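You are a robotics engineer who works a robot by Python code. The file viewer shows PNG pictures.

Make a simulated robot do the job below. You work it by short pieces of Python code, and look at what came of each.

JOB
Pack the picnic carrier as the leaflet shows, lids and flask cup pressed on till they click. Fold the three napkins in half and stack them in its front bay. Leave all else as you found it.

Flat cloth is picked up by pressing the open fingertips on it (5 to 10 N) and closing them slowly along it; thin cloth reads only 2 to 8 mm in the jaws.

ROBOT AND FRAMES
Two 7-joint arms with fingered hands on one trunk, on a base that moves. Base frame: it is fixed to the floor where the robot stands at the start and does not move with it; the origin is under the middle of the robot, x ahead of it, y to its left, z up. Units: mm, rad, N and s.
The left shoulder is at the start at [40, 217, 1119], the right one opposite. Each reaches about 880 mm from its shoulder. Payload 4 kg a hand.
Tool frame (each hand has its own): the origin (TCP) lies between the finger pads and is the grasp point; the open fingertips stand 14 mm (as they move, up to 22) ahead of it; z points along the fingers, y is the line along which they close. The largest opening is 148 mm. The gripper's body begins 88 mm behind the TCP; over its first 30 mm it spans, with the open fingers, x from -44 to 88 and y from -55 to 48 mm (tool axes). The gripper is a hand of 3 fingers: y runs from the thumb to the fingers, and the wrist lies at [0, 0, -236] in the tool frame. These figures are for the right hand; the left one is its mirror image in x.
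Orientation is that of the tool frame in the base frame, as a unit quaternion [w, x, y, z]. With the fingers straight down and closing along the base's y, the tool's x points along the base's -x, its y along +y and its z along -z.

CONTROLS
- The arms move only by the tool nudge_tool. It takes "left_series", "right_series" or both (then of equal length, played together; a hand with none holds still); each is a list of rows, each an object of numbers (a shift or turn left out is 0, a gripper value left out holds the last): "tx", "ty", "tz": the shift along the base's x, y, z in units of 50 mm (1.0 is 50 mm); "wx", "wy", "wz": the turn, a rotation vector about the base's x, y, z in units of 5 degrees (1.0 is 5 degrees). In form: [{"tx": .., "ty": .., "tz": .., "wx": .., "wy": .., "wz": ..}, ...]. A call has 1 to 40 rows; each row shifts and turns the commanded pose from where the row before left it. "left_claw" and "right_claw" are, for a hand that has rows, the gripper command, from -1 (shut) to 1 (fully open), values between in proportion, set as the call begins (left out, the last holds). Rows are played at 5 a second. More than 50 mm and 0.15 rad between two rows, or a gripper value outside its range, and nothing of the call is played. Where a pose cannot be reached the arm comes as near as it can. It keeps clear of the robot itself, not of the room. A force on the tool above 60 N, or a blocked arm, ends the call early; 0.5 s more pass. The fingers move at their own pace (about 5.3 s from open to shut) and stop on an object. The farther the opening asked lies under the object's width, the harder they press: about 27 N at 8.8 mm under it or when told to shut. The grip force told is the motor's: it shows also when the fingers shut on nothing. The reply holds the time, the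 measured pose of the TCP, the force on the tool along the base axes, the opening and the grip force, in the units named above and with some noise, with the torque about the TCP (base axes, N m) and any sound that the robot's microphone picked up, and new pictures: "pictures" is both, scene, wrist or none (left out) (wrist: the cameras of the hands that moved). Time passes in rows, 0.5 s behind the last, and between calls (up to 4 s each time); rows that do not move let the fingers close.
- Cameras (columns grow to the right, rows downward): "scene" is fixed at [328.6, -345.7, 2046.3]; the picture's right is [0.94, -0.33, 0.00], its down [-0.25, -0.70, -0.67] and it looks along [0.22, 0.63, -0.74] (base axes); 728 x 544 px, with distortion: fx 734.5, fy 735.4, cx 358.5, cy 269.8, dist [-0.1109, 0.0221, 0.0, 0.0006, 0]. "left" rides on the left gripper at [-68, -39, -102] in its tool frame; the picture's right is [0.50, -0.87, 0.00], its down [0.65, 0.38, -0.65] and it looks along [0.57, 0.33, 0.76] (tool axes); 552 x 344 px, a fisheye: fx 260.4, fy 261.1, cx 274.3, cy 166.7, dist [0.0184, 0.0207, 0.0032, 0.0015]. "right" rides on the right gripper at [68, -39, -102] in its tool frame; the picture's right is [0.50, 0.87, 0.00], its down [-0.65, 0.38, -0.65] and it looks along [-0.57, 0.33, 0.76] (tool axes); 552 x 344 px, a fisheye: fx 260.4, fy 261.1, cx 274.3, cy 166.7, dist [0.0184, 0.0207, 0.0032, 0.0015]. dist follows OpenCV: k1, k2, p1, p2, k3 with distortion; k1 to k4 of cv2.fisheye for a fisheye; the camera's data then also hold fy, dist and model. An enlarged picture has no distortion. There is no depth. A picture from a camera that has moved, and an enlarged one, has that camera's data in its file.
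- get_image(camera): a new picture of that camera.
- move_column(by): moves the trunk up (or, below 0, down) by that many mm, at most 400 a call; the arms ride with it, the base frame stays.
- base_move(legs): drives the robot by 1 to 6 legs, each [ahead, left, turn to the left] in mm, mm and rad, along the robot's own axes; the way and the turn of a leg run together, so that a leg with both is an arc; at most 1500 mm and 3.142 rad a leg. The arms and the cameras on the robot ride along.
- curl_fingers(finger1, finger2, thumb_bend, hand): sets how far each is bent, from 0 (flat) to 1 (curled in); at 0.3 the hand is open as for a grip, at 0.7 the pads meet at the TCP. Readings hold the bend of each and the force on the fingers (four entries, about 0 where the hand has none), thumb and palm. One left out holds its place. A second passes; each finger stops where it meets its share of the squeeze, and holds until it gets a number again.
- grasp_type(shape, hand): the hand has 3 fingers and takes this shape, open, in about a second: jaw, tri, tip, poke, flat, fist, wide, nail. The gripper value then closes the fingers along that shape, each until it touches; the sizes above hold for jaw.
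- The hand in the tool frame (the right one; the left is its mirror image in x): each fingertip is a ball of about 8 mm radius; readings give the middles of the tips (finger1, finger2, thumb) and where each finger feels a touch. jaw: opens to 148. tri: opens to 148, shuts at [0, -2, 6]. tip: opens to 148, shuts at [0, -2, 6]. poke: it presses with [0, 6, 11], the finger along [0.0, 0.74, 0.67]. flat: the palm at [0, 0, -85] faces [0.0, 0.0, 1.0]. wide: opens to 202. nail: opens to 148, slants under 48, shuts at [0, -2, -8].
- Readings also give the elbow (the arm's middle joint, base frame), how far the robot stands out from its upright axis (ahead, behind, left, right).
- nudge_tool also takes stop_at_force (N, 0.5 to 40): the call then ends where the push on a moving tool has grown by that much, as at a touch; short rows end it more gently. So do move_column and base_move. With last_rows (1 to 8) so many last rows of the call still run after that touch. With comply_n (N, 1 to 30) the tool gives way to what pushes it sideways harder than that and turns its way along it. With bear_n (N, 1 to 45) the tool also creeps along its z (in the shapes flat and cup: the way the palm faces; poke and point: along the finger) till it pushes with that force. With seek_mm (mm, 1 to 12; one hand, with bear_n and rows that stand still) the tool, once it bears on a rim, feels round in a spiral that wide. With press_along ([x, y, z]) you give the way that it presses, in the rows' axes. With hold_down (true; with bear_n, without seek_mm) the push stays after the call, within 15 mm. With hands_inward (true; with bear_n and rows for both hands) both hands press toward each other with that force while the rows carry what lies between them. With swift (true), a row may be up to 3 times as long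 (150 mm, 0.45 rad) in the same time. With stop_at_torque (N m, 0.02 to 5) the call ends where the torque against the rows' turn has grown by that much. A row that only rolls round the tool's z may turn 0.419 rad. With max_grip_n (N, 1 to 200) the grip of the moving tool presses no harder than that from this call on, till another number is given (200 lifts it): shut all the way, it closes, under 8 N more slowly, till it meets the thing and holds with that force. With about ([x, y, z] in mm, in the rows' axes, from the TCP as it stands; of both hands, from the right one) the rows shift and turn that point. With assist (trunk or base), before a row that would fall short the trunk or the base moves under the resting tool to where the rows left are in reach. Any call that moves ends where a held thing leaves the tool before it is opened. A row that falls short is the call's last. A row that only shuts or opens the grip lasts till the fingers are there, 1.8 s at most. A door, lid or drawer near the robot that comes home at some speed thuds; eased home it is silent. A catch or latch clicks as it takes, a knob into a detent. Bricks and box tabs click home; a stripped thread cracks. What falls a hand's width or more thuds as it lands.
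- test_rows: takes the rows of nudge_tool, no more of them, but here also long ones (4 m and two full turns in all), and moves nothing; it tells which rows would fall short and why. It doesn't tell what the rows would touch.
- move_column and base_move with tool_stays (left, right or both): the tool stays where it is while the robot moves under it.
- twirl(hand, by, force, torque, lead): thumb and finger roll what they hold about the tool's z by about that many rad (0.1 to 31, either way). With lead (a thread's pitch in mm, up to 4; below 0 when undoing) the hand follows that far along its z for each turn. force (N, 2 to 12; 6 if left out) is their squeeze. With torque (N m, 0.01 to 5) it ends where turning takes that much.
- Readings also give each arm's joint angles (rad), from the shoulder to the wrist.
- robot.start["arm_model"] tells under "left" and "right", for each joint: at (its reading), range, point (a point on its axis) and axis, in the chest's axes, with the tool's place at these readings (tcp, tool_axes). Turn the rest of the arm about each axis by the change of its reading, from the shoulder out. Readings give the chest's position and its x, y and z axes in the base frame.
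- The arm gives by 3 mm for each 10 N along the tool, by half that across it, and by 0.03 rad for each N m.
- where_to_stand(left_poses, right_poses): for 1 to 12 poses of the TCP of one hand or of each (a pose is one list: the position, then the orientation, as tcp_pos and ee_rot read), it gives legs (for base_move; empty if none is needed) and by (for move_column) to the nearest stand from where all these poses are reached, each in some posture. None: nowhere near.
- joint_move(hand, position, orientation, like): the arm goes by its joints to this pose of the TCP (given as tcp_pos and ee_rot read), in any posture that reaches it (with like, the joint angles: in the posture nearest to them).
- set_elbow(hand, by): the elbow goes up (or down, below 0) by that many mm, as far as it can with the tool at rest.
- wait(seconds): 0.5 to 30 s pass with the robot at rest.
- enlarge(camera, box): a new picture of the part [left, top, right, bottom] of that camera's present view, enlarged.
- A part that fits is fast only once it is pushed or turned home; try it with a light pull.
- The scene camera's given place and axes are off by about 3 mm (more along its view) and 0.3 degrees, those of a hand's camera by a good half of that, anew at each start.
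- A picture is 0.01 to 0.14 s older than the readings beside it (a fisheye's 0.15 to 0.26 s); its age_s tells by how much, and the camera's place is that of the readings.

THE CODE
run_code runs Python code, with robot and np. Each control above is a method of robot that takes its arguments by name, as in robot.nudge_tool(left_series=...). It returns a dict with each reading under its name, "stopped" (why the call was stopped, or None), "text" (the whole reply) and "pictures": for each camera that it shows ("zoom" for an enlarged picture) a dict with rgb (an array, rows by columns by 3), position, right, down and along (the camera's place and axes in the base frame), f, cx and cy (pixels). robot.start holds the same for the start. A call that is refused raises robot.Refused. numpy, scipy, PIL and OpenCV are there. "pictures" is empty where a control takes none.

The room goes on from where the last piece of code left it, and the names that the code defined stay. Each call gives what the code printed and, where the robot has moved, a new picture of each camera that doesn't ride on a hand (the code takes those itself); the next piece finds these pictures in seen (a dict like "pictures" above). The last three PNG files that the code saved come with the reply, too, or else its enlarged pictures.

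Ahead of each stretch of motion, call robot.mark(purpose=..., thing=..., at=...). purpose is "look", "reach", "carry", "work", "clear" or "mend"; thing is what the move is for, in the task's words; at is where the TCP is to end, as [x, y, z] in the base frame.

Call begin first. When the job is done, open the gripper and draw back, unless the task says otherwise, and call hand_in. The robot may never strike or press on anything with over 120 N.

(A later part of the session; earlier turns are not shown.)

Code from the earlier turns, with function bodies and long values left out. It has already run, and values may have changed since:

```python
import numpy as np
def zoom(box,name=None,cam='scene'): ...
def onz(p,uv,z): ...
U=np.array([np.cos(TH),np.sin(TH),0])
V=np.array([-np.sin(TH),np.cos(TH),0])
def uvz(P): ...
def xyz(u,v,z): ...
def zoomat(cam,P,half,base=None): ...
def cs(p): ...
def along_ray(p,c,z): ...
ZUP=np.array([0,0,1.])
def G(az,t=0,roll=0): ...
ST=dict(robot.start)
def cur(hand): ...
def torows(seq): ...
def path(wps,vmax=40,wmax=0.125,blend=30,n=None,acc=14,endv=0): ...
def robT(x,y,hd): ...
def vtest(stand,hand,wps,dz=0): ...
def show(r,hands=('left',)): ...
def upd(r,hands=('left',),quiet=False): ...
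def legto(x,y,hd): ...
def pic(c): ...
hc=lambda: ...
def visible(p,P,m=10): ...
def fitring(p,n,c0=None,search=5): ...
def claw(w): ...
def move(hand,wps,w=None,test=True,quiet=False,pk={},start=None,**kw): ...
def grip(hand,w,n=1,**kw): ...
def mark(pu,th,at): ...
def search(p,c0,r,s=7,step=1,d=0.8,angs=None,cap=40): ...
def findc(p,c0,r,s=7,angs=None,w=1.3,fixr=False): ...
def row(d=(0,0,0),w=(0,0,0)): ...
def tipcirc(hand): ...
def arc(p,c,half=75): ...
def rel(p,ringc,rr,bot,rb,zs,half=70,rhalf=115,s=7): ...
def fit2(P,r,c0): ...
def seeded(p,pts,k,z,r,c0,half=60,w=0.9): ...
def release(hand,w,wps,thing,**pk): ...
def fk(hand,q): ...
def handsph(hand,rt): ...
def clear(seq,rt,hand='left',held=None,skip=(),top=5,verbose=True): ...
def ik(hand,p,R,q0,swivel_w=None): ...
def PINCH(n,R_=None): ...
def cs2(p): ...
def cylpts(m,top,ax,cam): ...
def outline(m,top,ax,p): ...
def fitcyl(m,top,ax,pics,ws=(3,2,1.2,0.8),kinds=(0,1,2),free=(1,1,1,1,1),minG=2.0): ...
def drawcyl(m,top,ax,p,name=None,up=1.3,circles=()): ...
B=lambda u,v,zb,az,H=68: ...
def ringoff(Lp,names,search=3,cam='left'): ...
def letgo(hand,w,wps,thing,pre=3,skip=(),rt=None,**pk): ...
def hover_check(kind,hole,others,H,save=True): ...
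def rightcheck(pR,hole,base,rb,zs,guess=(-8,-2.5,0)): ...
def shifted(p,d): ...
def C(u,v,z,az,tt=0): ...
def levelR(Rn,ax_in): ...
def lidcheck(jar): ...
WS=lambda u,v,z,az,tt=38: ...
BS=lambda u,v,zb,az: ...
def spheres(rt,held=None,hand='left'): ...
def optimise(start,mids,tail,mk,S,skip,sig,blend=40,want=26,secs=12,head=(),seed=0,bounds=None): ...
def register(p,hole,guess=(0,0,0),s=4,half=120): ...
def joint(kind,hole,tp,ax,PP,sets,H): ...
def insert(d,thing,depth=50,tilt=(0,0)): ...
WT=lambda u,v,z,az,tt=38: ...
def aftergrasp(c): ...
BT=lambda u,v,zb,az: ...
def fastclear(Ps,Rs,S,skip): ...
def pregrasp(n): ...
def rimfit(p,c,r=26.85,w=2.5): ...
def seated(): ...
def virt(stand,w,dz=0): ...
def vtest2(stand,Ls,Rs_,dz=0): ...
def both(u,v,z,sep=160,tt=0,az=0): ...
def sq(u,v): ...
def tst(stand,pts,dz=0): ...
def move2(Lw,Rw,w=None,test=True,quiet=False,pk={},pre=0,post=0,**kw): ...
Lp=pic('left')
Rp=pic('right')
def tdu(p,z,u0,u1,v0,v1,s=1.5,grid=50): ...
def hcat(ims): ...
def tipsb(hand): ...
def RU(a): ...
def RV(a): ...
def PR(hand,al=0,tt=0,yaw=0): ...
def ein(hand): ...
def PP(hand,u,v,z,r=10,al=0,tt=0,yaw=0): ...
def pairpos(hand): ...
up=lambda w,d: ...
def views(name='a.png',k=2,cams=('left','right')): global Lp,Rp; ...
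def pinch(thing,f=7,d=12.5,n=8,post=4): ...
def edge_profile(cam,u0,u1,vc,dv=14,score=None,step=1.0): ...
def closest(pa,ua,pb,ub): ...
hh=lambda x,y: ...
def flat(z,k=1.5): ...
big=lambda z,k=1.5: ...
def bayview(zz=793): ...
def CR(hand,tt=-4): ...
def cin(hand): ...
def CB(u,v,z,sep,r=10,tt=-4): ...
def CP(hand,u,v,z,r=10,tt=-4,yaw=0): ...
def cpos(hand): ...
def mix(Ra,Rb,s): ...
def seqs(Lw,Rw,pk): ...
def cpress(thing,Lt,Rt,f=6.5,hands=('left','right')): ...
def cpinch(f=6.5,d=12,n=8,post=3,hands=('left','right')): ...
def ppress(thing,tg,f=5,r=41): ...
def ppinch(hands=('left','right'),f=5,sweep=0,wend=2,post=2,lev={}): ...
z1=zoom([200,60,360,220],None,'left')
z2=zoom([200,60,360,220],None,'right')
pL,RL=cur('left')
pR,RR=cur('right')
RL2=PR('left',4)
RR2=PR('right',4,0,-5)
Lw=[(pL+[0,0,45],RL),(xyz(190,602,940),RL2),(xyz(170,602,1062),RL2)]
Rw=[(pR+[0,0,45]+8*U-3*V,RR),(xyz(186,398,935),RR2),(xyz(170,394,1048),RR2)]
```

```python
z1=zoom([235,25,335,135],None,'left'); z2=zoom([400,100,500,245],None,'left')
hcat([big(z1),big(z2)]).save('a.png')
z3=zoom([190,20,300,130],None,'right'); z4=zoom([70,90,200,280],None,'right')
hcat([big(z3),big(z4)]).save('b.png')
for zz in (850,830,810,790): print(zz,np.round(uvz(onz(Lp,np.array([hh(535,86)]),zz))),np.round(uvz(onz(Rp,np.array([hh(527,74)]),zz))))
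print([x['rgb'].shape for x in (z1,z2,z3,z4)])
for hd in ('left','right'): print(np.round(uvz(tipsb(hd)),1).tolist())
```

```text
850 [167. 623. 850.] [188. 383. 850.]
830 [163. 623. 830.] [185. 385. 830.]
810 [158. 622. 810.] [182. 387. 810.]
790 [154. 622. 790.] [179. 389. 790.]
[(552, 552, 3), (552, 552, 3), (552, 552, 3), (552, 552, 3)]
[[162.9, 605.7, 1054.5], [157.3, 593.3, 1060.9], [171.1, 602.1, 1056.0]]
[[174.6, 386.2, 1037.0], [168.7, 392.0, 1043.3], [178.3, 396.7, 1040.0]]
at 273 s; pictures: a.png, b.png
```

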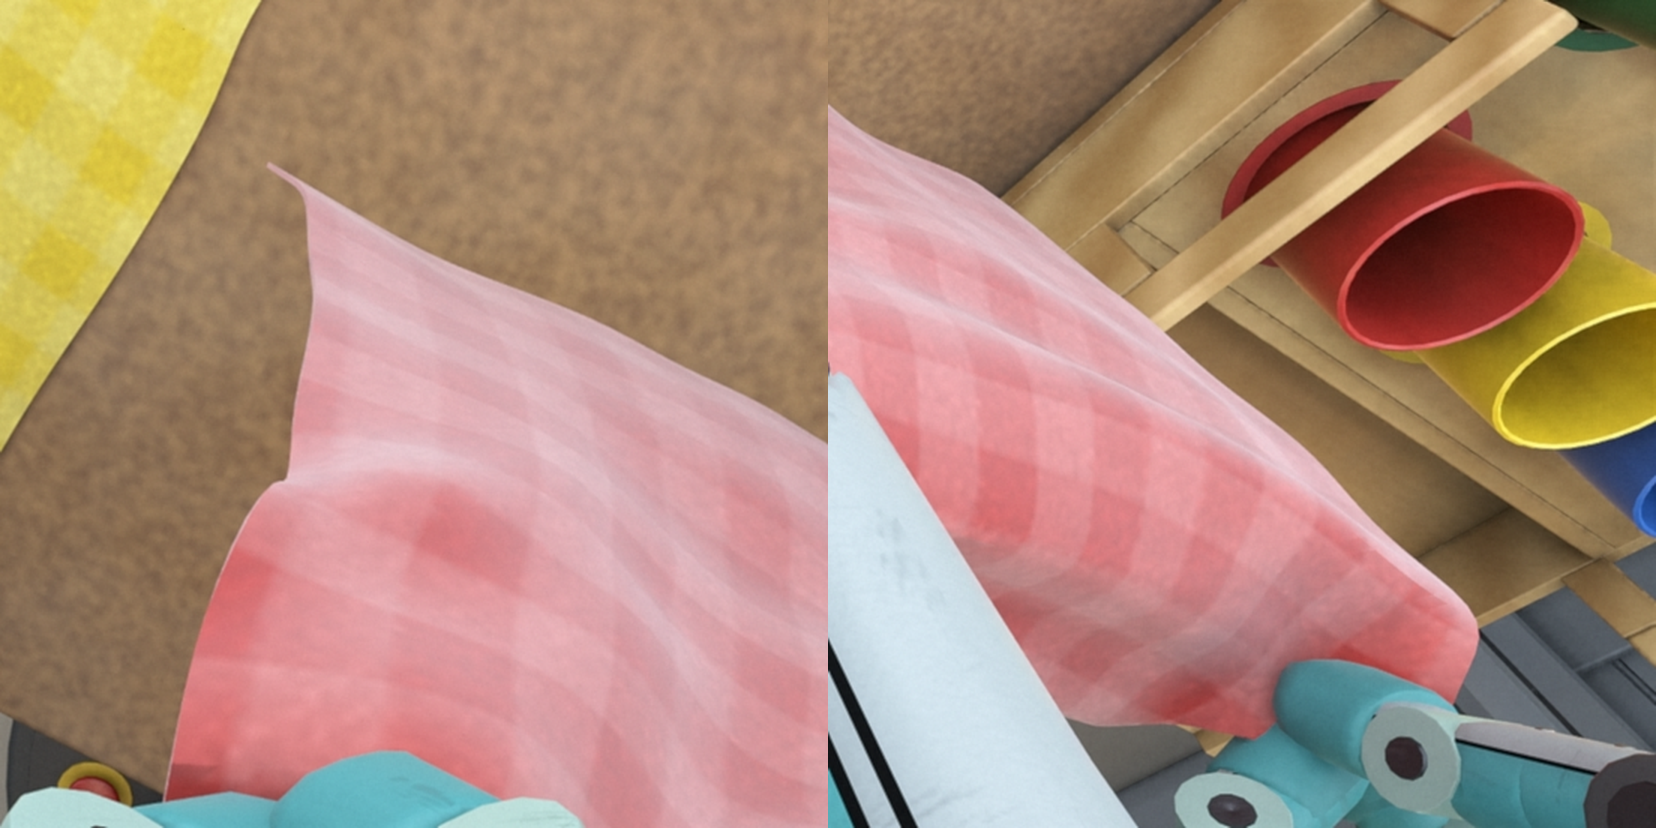

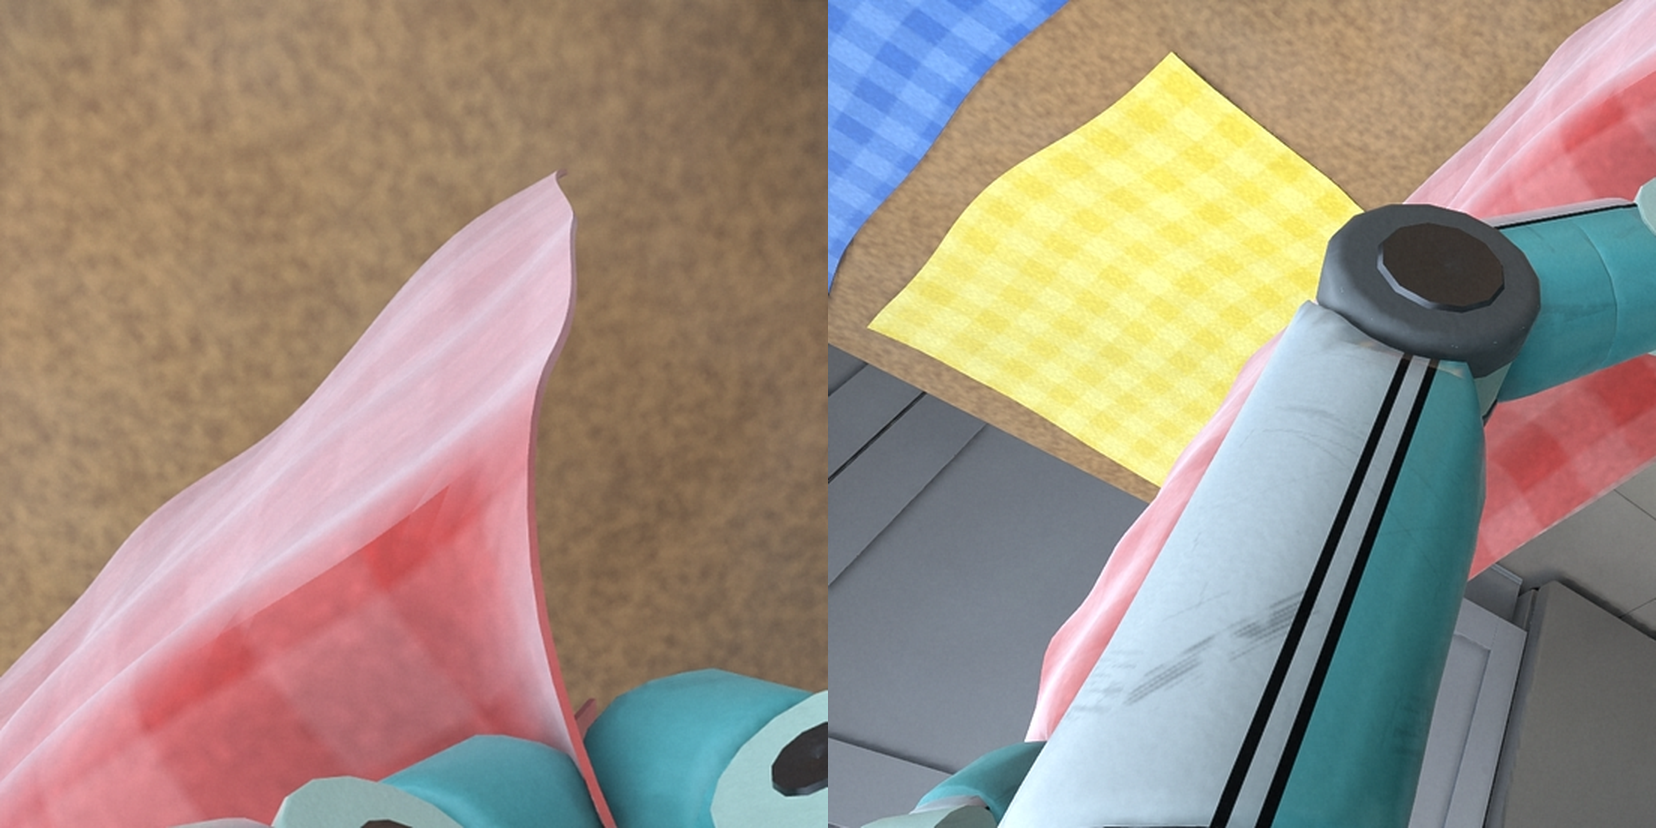

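```python
pL,RL=cur('left'); pR,RR=cur('right')
way=[(110,560,1088),(85,300,1088),(72,264,1050),(72,264,1015),(84,264,985),(112,264,955),(142,264,925),(152,264,905)]
Lw=[(xyz(u,v,z),RL) for u,v,z in way]; Rw=[(xyz(u-2,v-203,z-15),RR) for u,v,z in way]
pk=dict(vmax=26,acc=6,blend=25)
a,b=seqs(Lw[:3],Rw[:3],pk)
pk2=dict(vmax=14,acc=7,blend=12); n=len(path(Lw[2:],**pk2))-1
a+=path(Lw[2:],n=n,**pk2)[1:]; b+=path(Rw[2:],n=n,**pk2)[1:]; print(len(a),len(b))
m=min(clear(a,10,'left',top=2)[0][0],clear(b,10,'right',top=2)[0][0])
tt=robot.test_rows(left_series=torows(a),right_series=torows(b))['text']; print(tt[:200])
if m>5 and tt.startswith('every') and len(a)<=41:
    mark('carry','red napkin',Lw[-1][0])
    r=upd(robot.nudge_tool(left_series=torows(a),right_series=torows(b)),('left','right'))
    z=bayview(791)
```

```text
37 37
  clearance: [(48, 'hL', 'f1', 36.0), (50, 'rtum', 'th', 36.0)] of 36
  clearance: [(33, 'hR', 'f1', 36.0), (52, 'btum', 'th', 36.0)] of 36
every row is in reach
left fingertips at the last pose, as now bent (base frame): [[394.0, 291.0, 898.0], [391.0, 278.0, 904.0], [403.0, 289.0, 900.0]]
right fingertips at the last pose, as now bent (
t 281.4 stopped: None
left uvz [151.7 263.4 904.7] F [0.0, -0.4, 0.4] T [0.06, -0.01, 0.0] w 2.2 gf 27.8 bend [0.71, 0.68, 0.7] ff [0.0, 0.0, 0.0, 0.0, 0.0, 0.1]
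  tips [[1.0, 8.0, 7.0], [14.1, 6.8, -0.2], [-0.1, -0.9, 5.3]] q [1.803, 0.01, -1.775, 1.695, -1.876, 1.7, 0.607] elbow [ 139.   521.9 1198. ]
right uvz [149.6  60.4 890.2] F [-0.1, 0.1, 0.0] T [0.02, -0.05, -0.01] w 0.0 gf 26.9 bend [0.68, 0.73, 0.7] ff [0.0, 0.0, 0.0, 0.0, 0.0, 0.1]
  tips [[8.1, 0.7, 9.2], [0.8, 3.8, 2.6], [0.4, -7.0, 5.5]] q [1.888, 0.925, -1.963, 2.138, -2.032, 1.703, 0.209] elbow [   8.1 -158.7 1185. ]
  extra {"left joints allow a turn about the tool's z of": [3.665, -2.967], "right joints allow a turn about the tool's z of": [3.316, -3.316]}
at 282 s; pictures: scene, a.png, b.png, c.png
```

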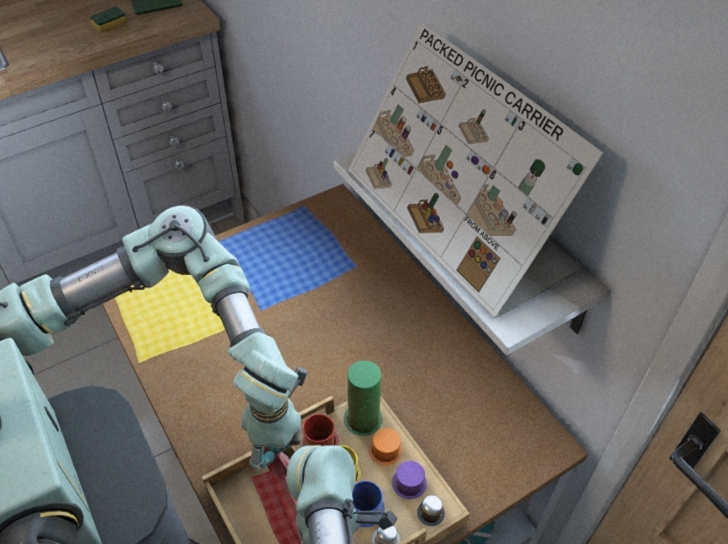

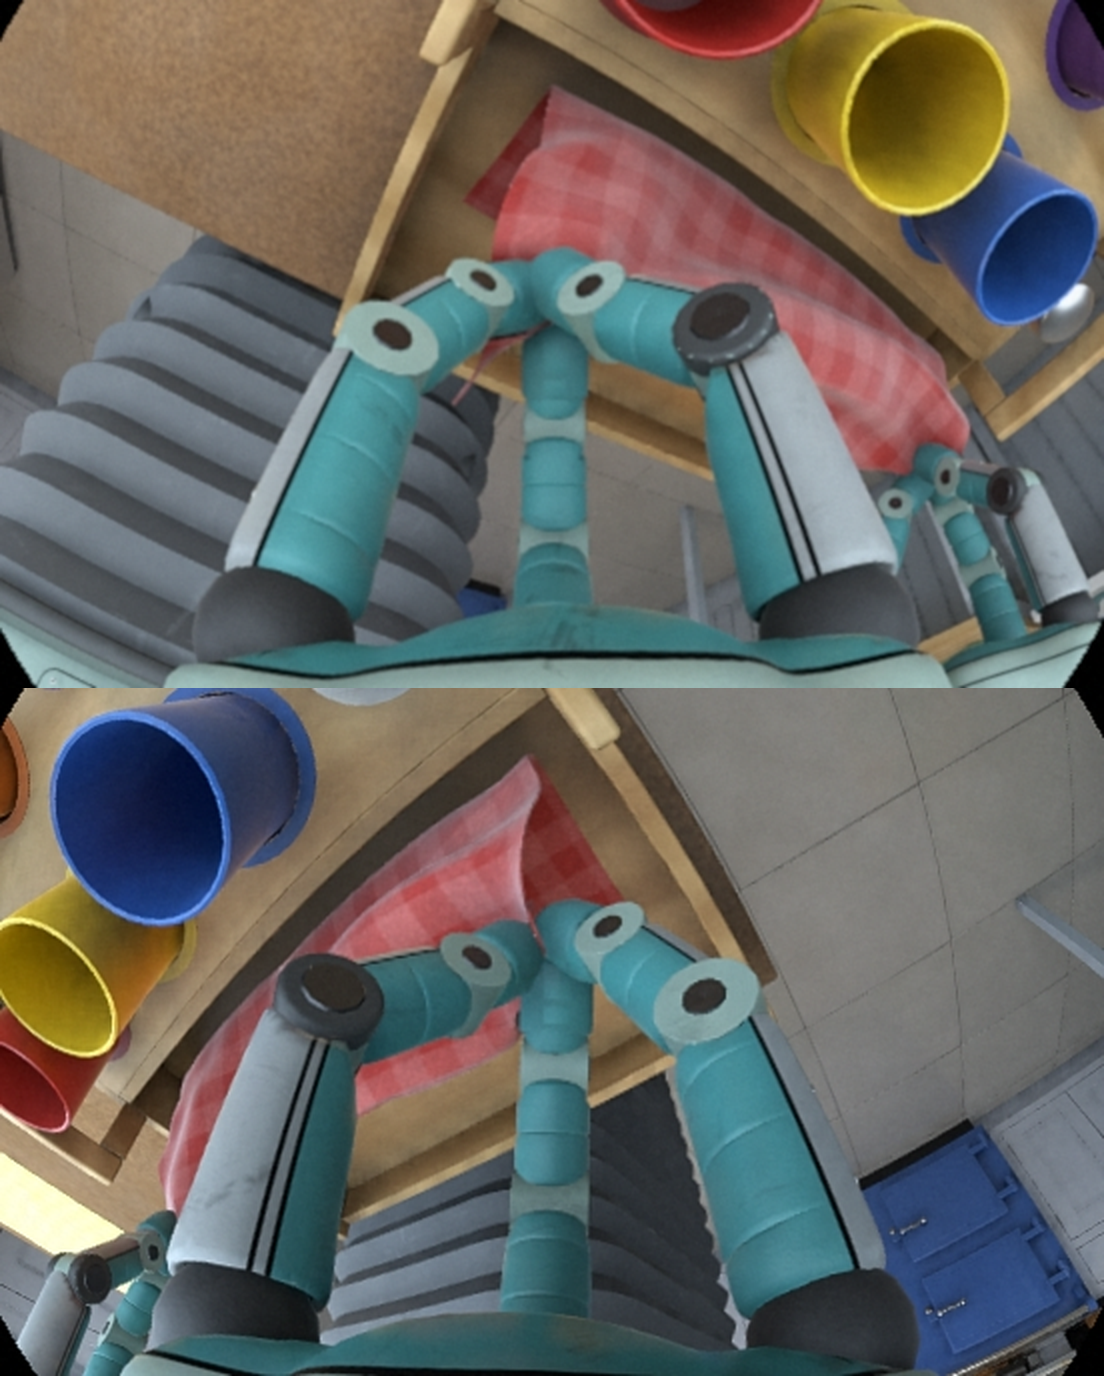

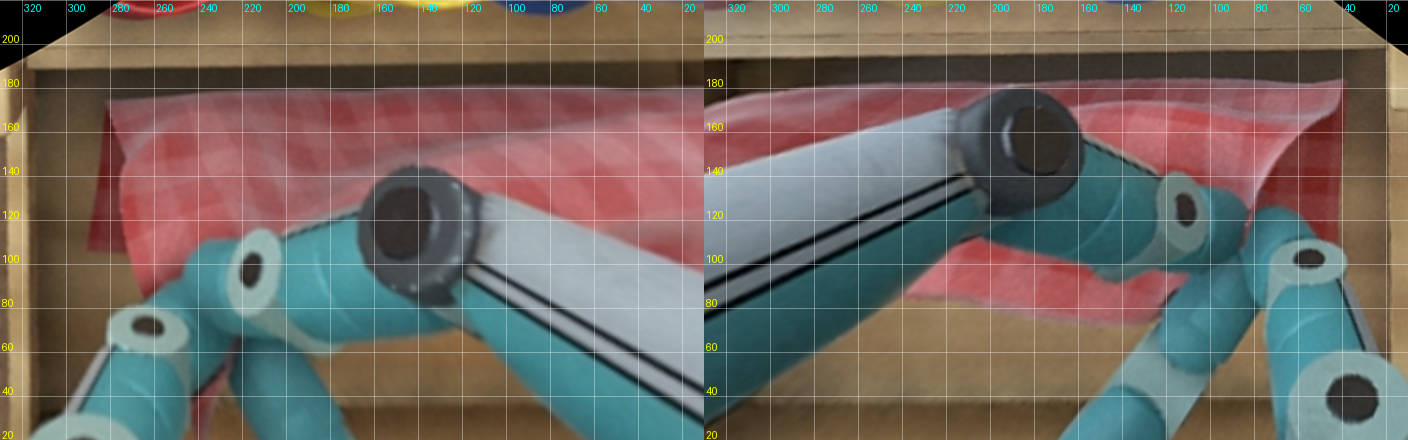

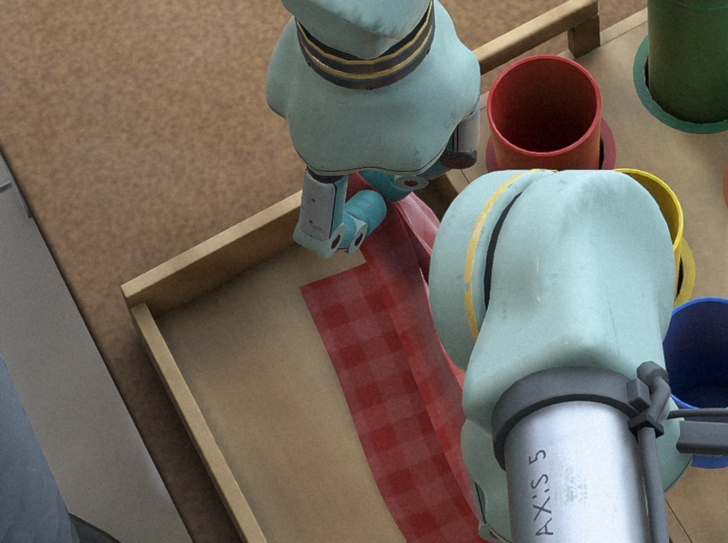

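```python
print('right cusp',closest(Lp,hh(940,352),Rp,hh(529,69)))
print('left cusp',closest(Lp,hh(553,88),Rp,hh(183,392)))
z1=zoom([225,30,305,130],None,'left'); z2=zoom([235,25,325,125],None,'right')
hcat([big(z1),big(z2)]).save('a.png'); hcat([flat(z1),flat(z2)]).save('b.png')
tdu(cs2(z),791,40,220,80,330,4,10).save('c.png')
```

```text
right cusp (array([186.5,  37. , 817.8]), np.float64(0.4))
left cusp (array([178.9, 282.1, 813.4]), np.float64(2.4))
at 282 s; pictures: a.png, b.png, c.png
```

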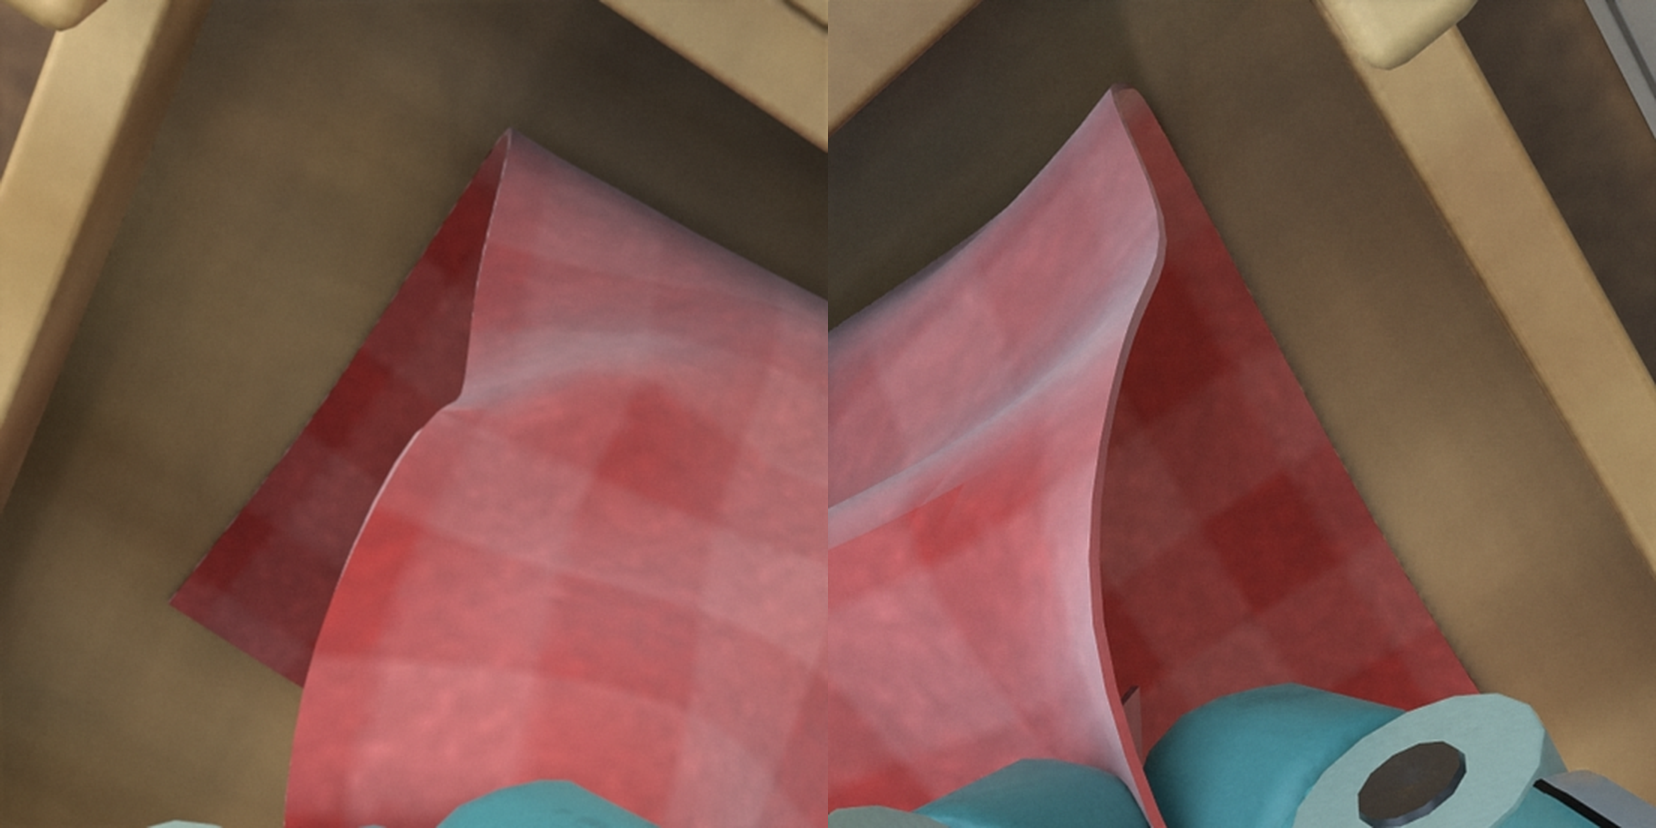

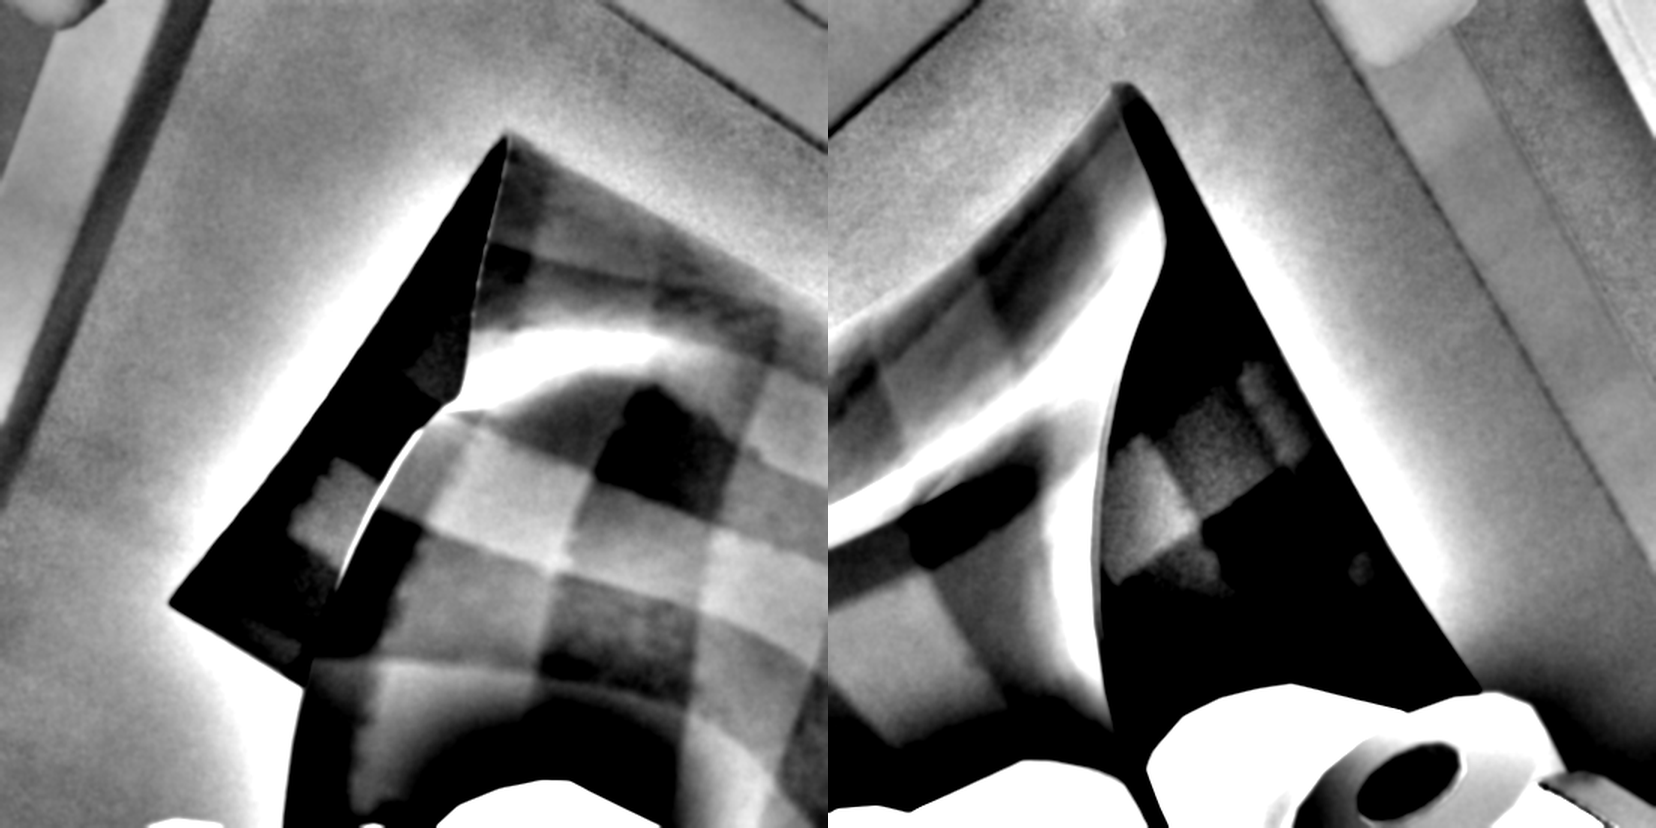

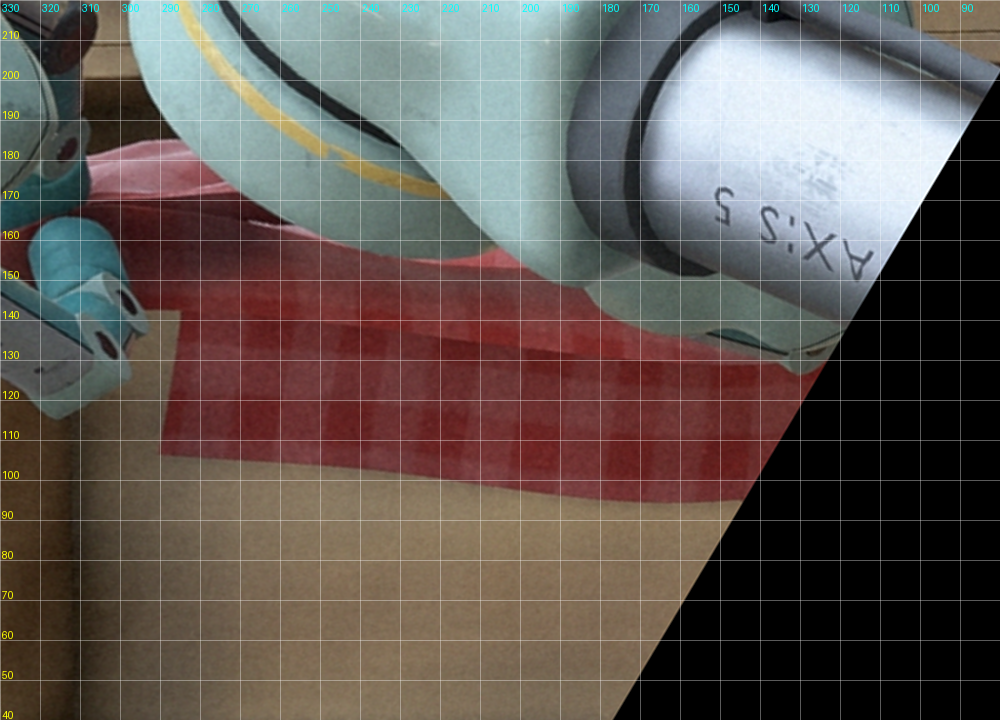

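```python
pL,RL=cur('left'); pR,RR=cur('right')
way=[(125,985),(60,1068),(0,1080),(-4,1032),(60,1022),(120,998),(165,962),(176,930),(168,905)]
Lw=[(xyz(u,264,z),RL) for u,z in way]; Rw=[(xyz(u-2,61,z-15),RR) for u,z in way]
pk=dict(vmax=24,acc=9,blend=20)
a,b=seqs(Lw[:3],Rw[:3],pk)
pk2=dict(vmax=17,acc=8,blend=14); n=len(path(Lw[2:],**pk2))-1
a+=path(Lw[2:],n=n,**pk2)[1:]; b+=path(Rw[2:],n=n,**pk2)[1:]; print(len(a),len(b))
m=min(clear(a,10,'left',top=2)[0][0],clear(b,10,'right',top=2)[0][0])
tt=robot.test_rows(left_series=torows(a),right_series=torows(b))['text']; print(tt[:300])
if m>5 and tt.startswith('every') and len(a)<=41:
    mark('mend','red napkin',Lw[-1][0])
    r=upd(robot.nudge_tool(left_series=torows(a),right_series=torows(b)),('left','right'))
    z=bayview(791)
```

```text
35 35
  clearance: [(36, 'rtum', 'th', 34.0), (43, 'hL', 'f1', 34.0)] of 34
  clearance: [(25, 'hR', 'f1', 34.0), (42, 'btum', 'th', 34.0)] of 34
right hand would fall short: row 17 (row 17: joint 4 at its end (1 is at the shoulder); short by 7.0 mm and 0.0 rad; another posture of the arm reaches the last pose; with assist the robot looks for a place from which the rows are in reach)
left fingertips at the last pose, as now bent (base frame):
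at 282 s; pictures: scene
```

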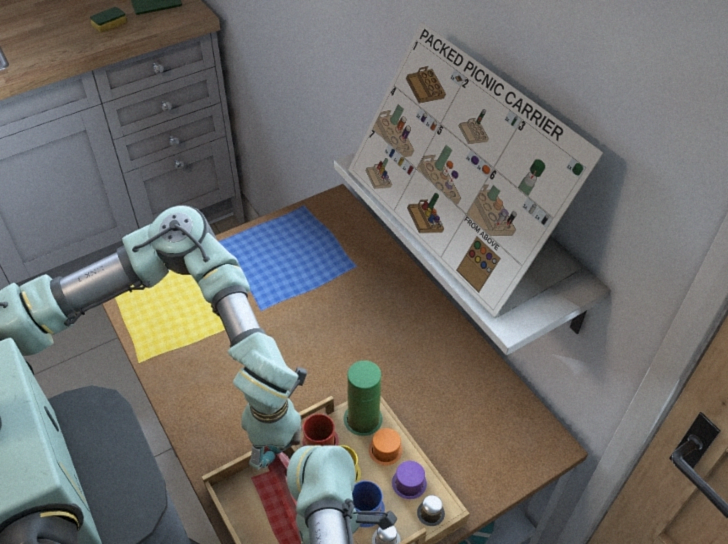

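```python
def run2(a,b,purpose,thing,w=None,minc=4,skip=(),rt=10,**kw):
    m=min(clear(a,rt,'left',top=2,skip=skip)[0][0],clear([(p+2*V,R) for p,R in b],rt,'right',top=2,skip=skip)[0][0])
    ra,rb=torows(a),torows(b)
    if len(ra)>40: print('TOO LONG',len(ra)); return None
    tt=robot.test_rows(left_series=ra,right_series=rb)['text']
    if m<minc or not tt.startswith('every'): print('NOT MOVED',m,tt[:300]); return None
    if w is not None: kw['left_claw']=kw['right_claw']=claw(w)
    mark(purpose,thing,a[-1][0])
    return upd(robot.nudge_tool(left_series=ra,right_series=rb,**kw),('left','right'))
def leg(Lw,Rw,**pk):
    n=max(len(path(Lw,**pk)),len(path(Rw,**pk)))-1
    return path(Lw,n=n,**pk),path(Rw,n=n,**pk)
def legs(*parts):
    a=[cur('left')]; b=[cur('right')]
    for Lw,Rw,pk in parts:
        x,y=leg([a[-1]]+list(Lw),[b[-1]]+list(Rw),**pk); a+=x[1:]; b+=y[1:]
    return a,b
RL0,RR0=RL,RR
way=[(125,985,4),(60,1068,10),(0,1080,12),(-2,1032,12),(60,1022,12),(120,998,12),(165,962,12),(176,930,10),(168,905,10)]
Lw=[(xyz(u,264,z),RV(t)@RL0) for u,z,t in way]; Rw=[(xyz(u-2,61,z-15),RV(t)@RR0) for u,z,t in way]
print(np.round(Lw[-1][1][:,2]@np.c_[U,V,ZUP],2))
a,b=legs((Lw[:3],Rw[:3],pk),(Lw[3:],Rw[3:],pk2))
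r=run2(a,b,'mend','red napkin')
if r: z=bayview(791)
```

```text
[-0.2  0.1 -1. ]
  clearance: [(35, 'rtum', 'th', 34.0), (40, 'flask', 'cam', 33.7)] of 34
  clearance: [(26, 'hR', 'f1', 34.0), (34, 'btum', 'th', 34.0)] of 34
t 289.0 stopped: None
left uvz [168.4 265.  905.4] F [0.2, -0.1, 0.3] T [-0.01, 0.0, 0.03] w 2.2 gf 26.6 bend [0.71, 0.68, 0.7] ff [0.0, 0.0, 0.0, 0.0, 0.0, 0.0]
  tips [[1.0, 8.0, 7.0], [14.4, 7.8, -0.6], [-0.1, -0.9, 5.3]] q [1.775, -0.005, -1.791, 1.473, -1.731, 1.775, 0.339] elbow [ 141.1  517.4 1187. ]
right uvz [166.2  61.8 890. ] F [0.3, 0.0, 0.6] T [0.04, -0.01, 0.01] w 0.0 gf 27.2 bend [0.68, 0.73, 0.7] ff [0.0, 0.0, 0.0, 0.0, 0.0, 0.0]
  tips [[8.1, 0.7, 9.2], [0.8, 3.8, 2.6], [0.4, -7.0, 5.5]] q [1.873, 0.826, -1.983, 1.911, -1.89, 1.789, 0.003] elbow [  33.4 -134.1 1188. ]
  extra {"left joints allow a turn about the tool's z of": [3.316, -3.142], "right joints allow a turn about the tool's z of": [3.665, -2.967]}
at 289 s; pictures: scene, a.png, b.png, c.png
```

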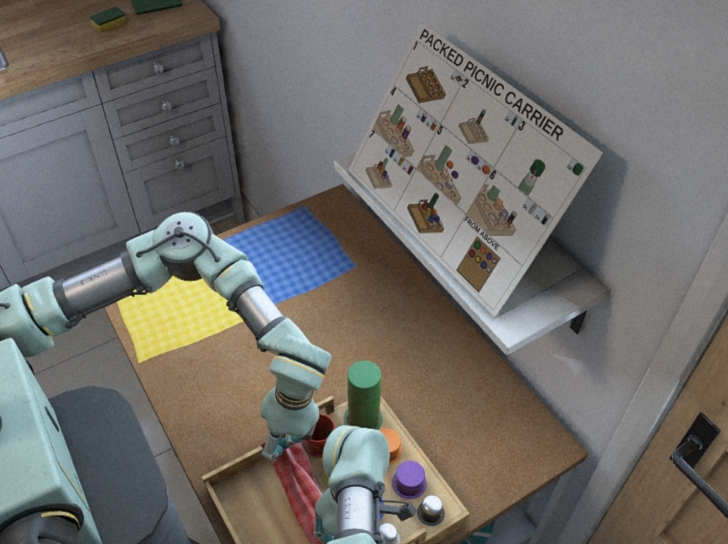

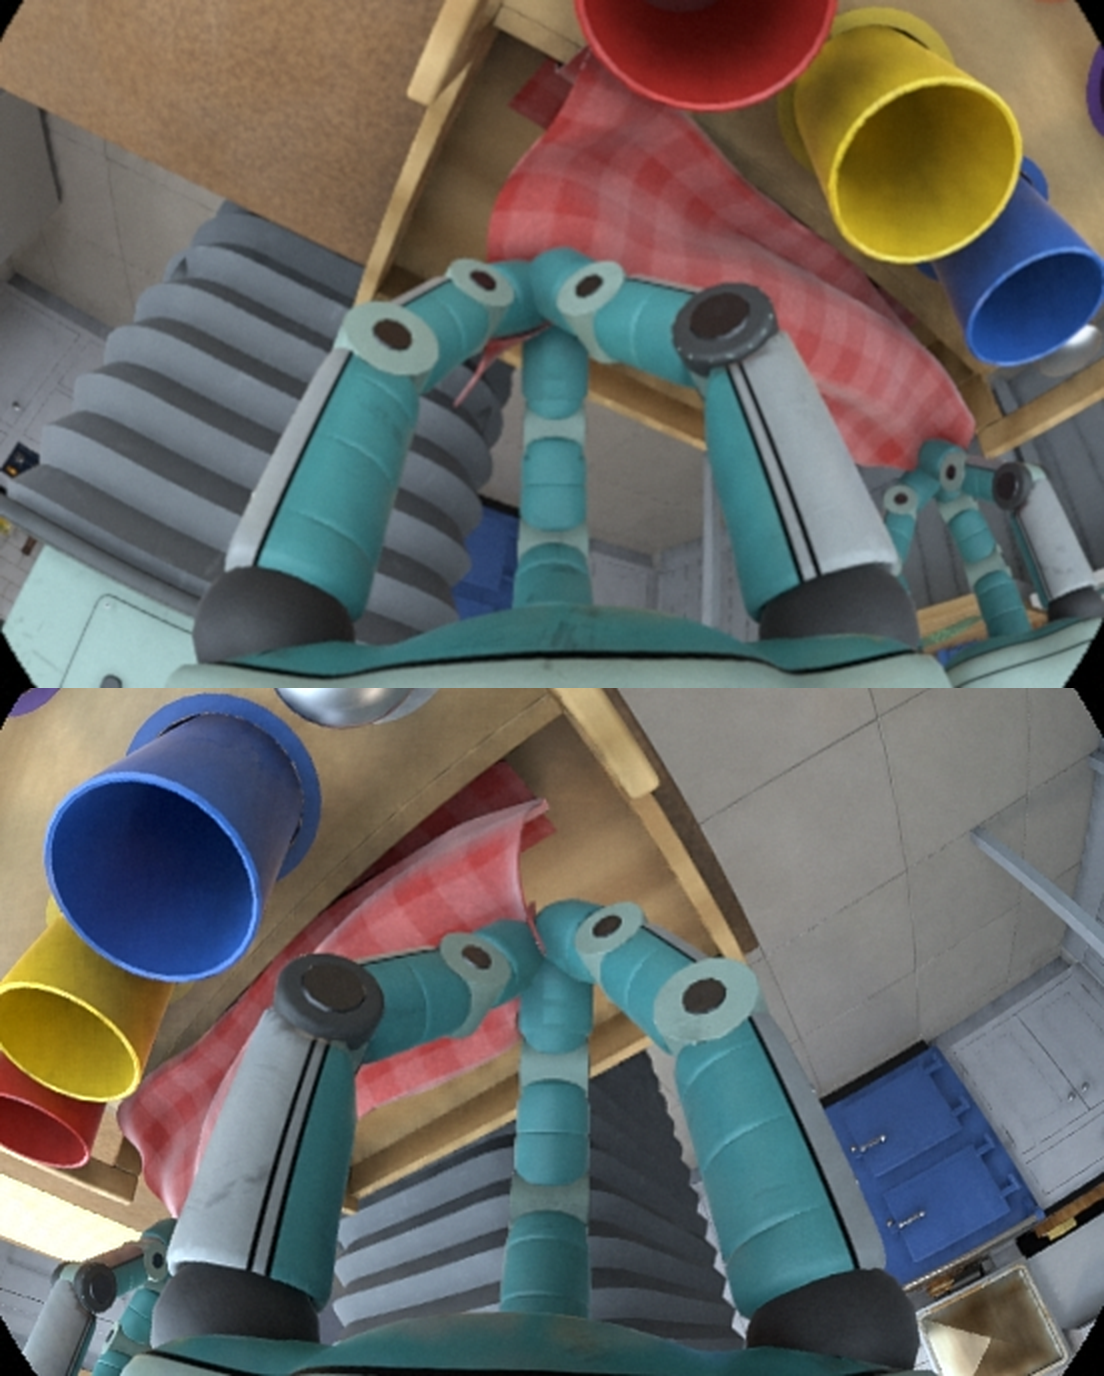

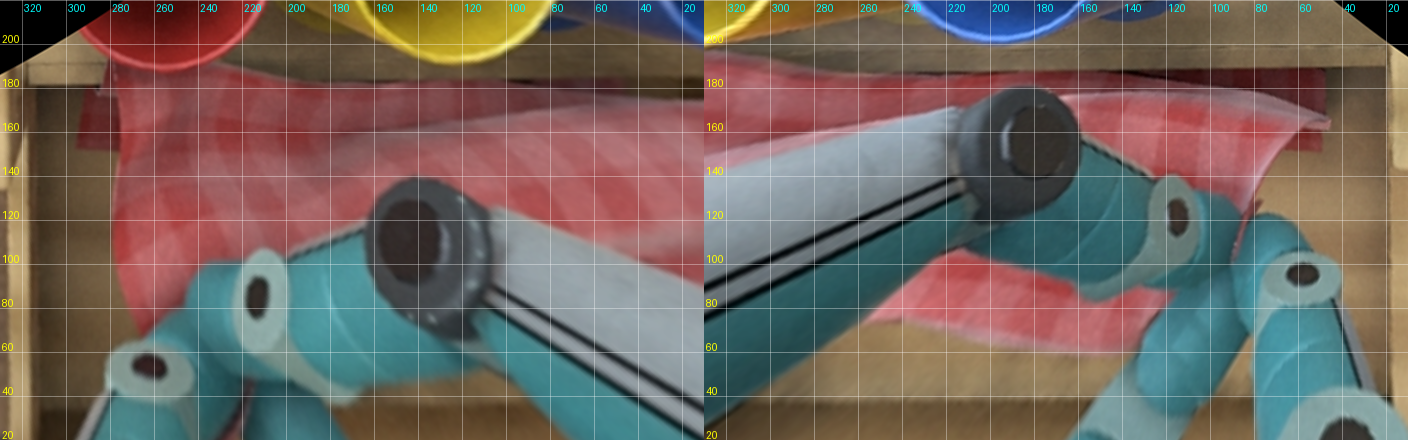

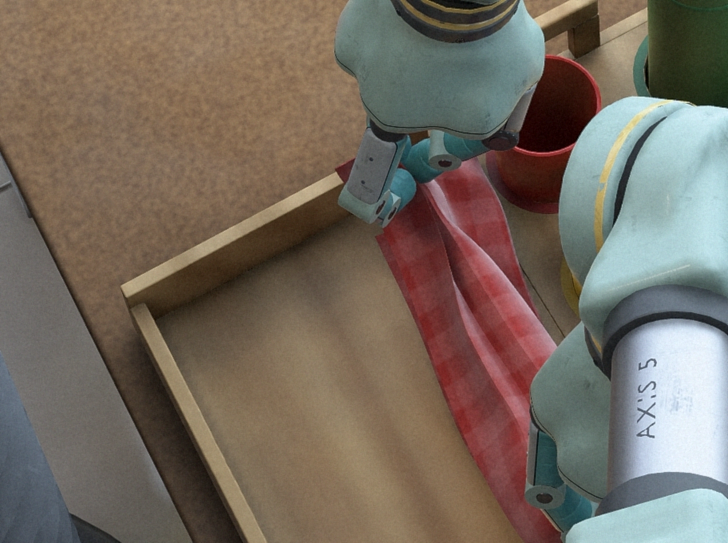

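```python
way=[(140,990,10),(70,1072,12),(0,1084,16)]
Lw=[(xyz(u,264,z),RV(t)@RL0) for u,z,t in way]; Rw=[(xyz(u-2,61,z-15),RV(t)@RR0) for u,z,t in way]
a,b=legs((Lw,Rw,dict(vmax=24,acc=7,blend=25)))
a+=[a[-1]]*2; b+=[b[-1]]*2
r=run2(a,b,'mend','red napkin')
if r:
    views(); z=zoom([130,360,330,544],'c.png')
    z1=zoom([215,20,345,150],None,'left'); z2=zoom([180,10,310,140],None,'right'); hcat([big(z1),big(z2)]).save('b.png')
```

```text
clearance: [(35, 'rtum', 'th', 0.0), (40, 'flask', 'cam', 0.0)] of 18
  clearance: [(27, 'hR', 'f1', 0.0), (34, 'btum', 'th', 0.0)] of 18
t 292.7 stopped: None
left uvz [  -0.1  263.7 1084.7] F [0.9, -0.3, -0.1] T [0.02, 0.1, -0.03] w 2.2 gf 26.8 bend [0.71, 0.68, 0.7] ff [0.1, 0.0, 0.0, 0.1, 0.0, 0.0]
  tips [[1.0, 8.0, 7.0], [14.4, 7.8, -0.6], [-0.1, -0.9, 5.3]] q [2.035, 0.012, -1.417, 1.789, -1.442, 1.965, 0.668] elbow [ 106.6  523.3 1287. ]
right uvz [  -2.3   59.8 1069.1] F [0.4, -0.2, 0.1] T [0.08, 0.03, -0.01] w 0.0 gf 27.3 bend [0.68, 0.73, 0.69] ff [0.1, 0.0, 0.0, 0.0, 0.0, 0.0]
  tips [[9.5, 0.6, 8.8], [0.8, 3.8, 2.6], [0.4, -7.0, 5.5]] q [2.34, 0.993, -1.834, 2.271, -1.555, 2.217, 0.023] elbow [ -60.  -172.6 1270. ]
  extra {'left_mean force': [0.81, -0.24, -0.1], 'right_mean force': [0.47, -0.19, 0.14], "left joints allow a turn about the tool's z of": [3.665, -3.142], "right joints allow a turn about the tool's z of": [2.967, -2.967]}
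at 293 s; pictures: scene, a.png, c.png, b.png
```

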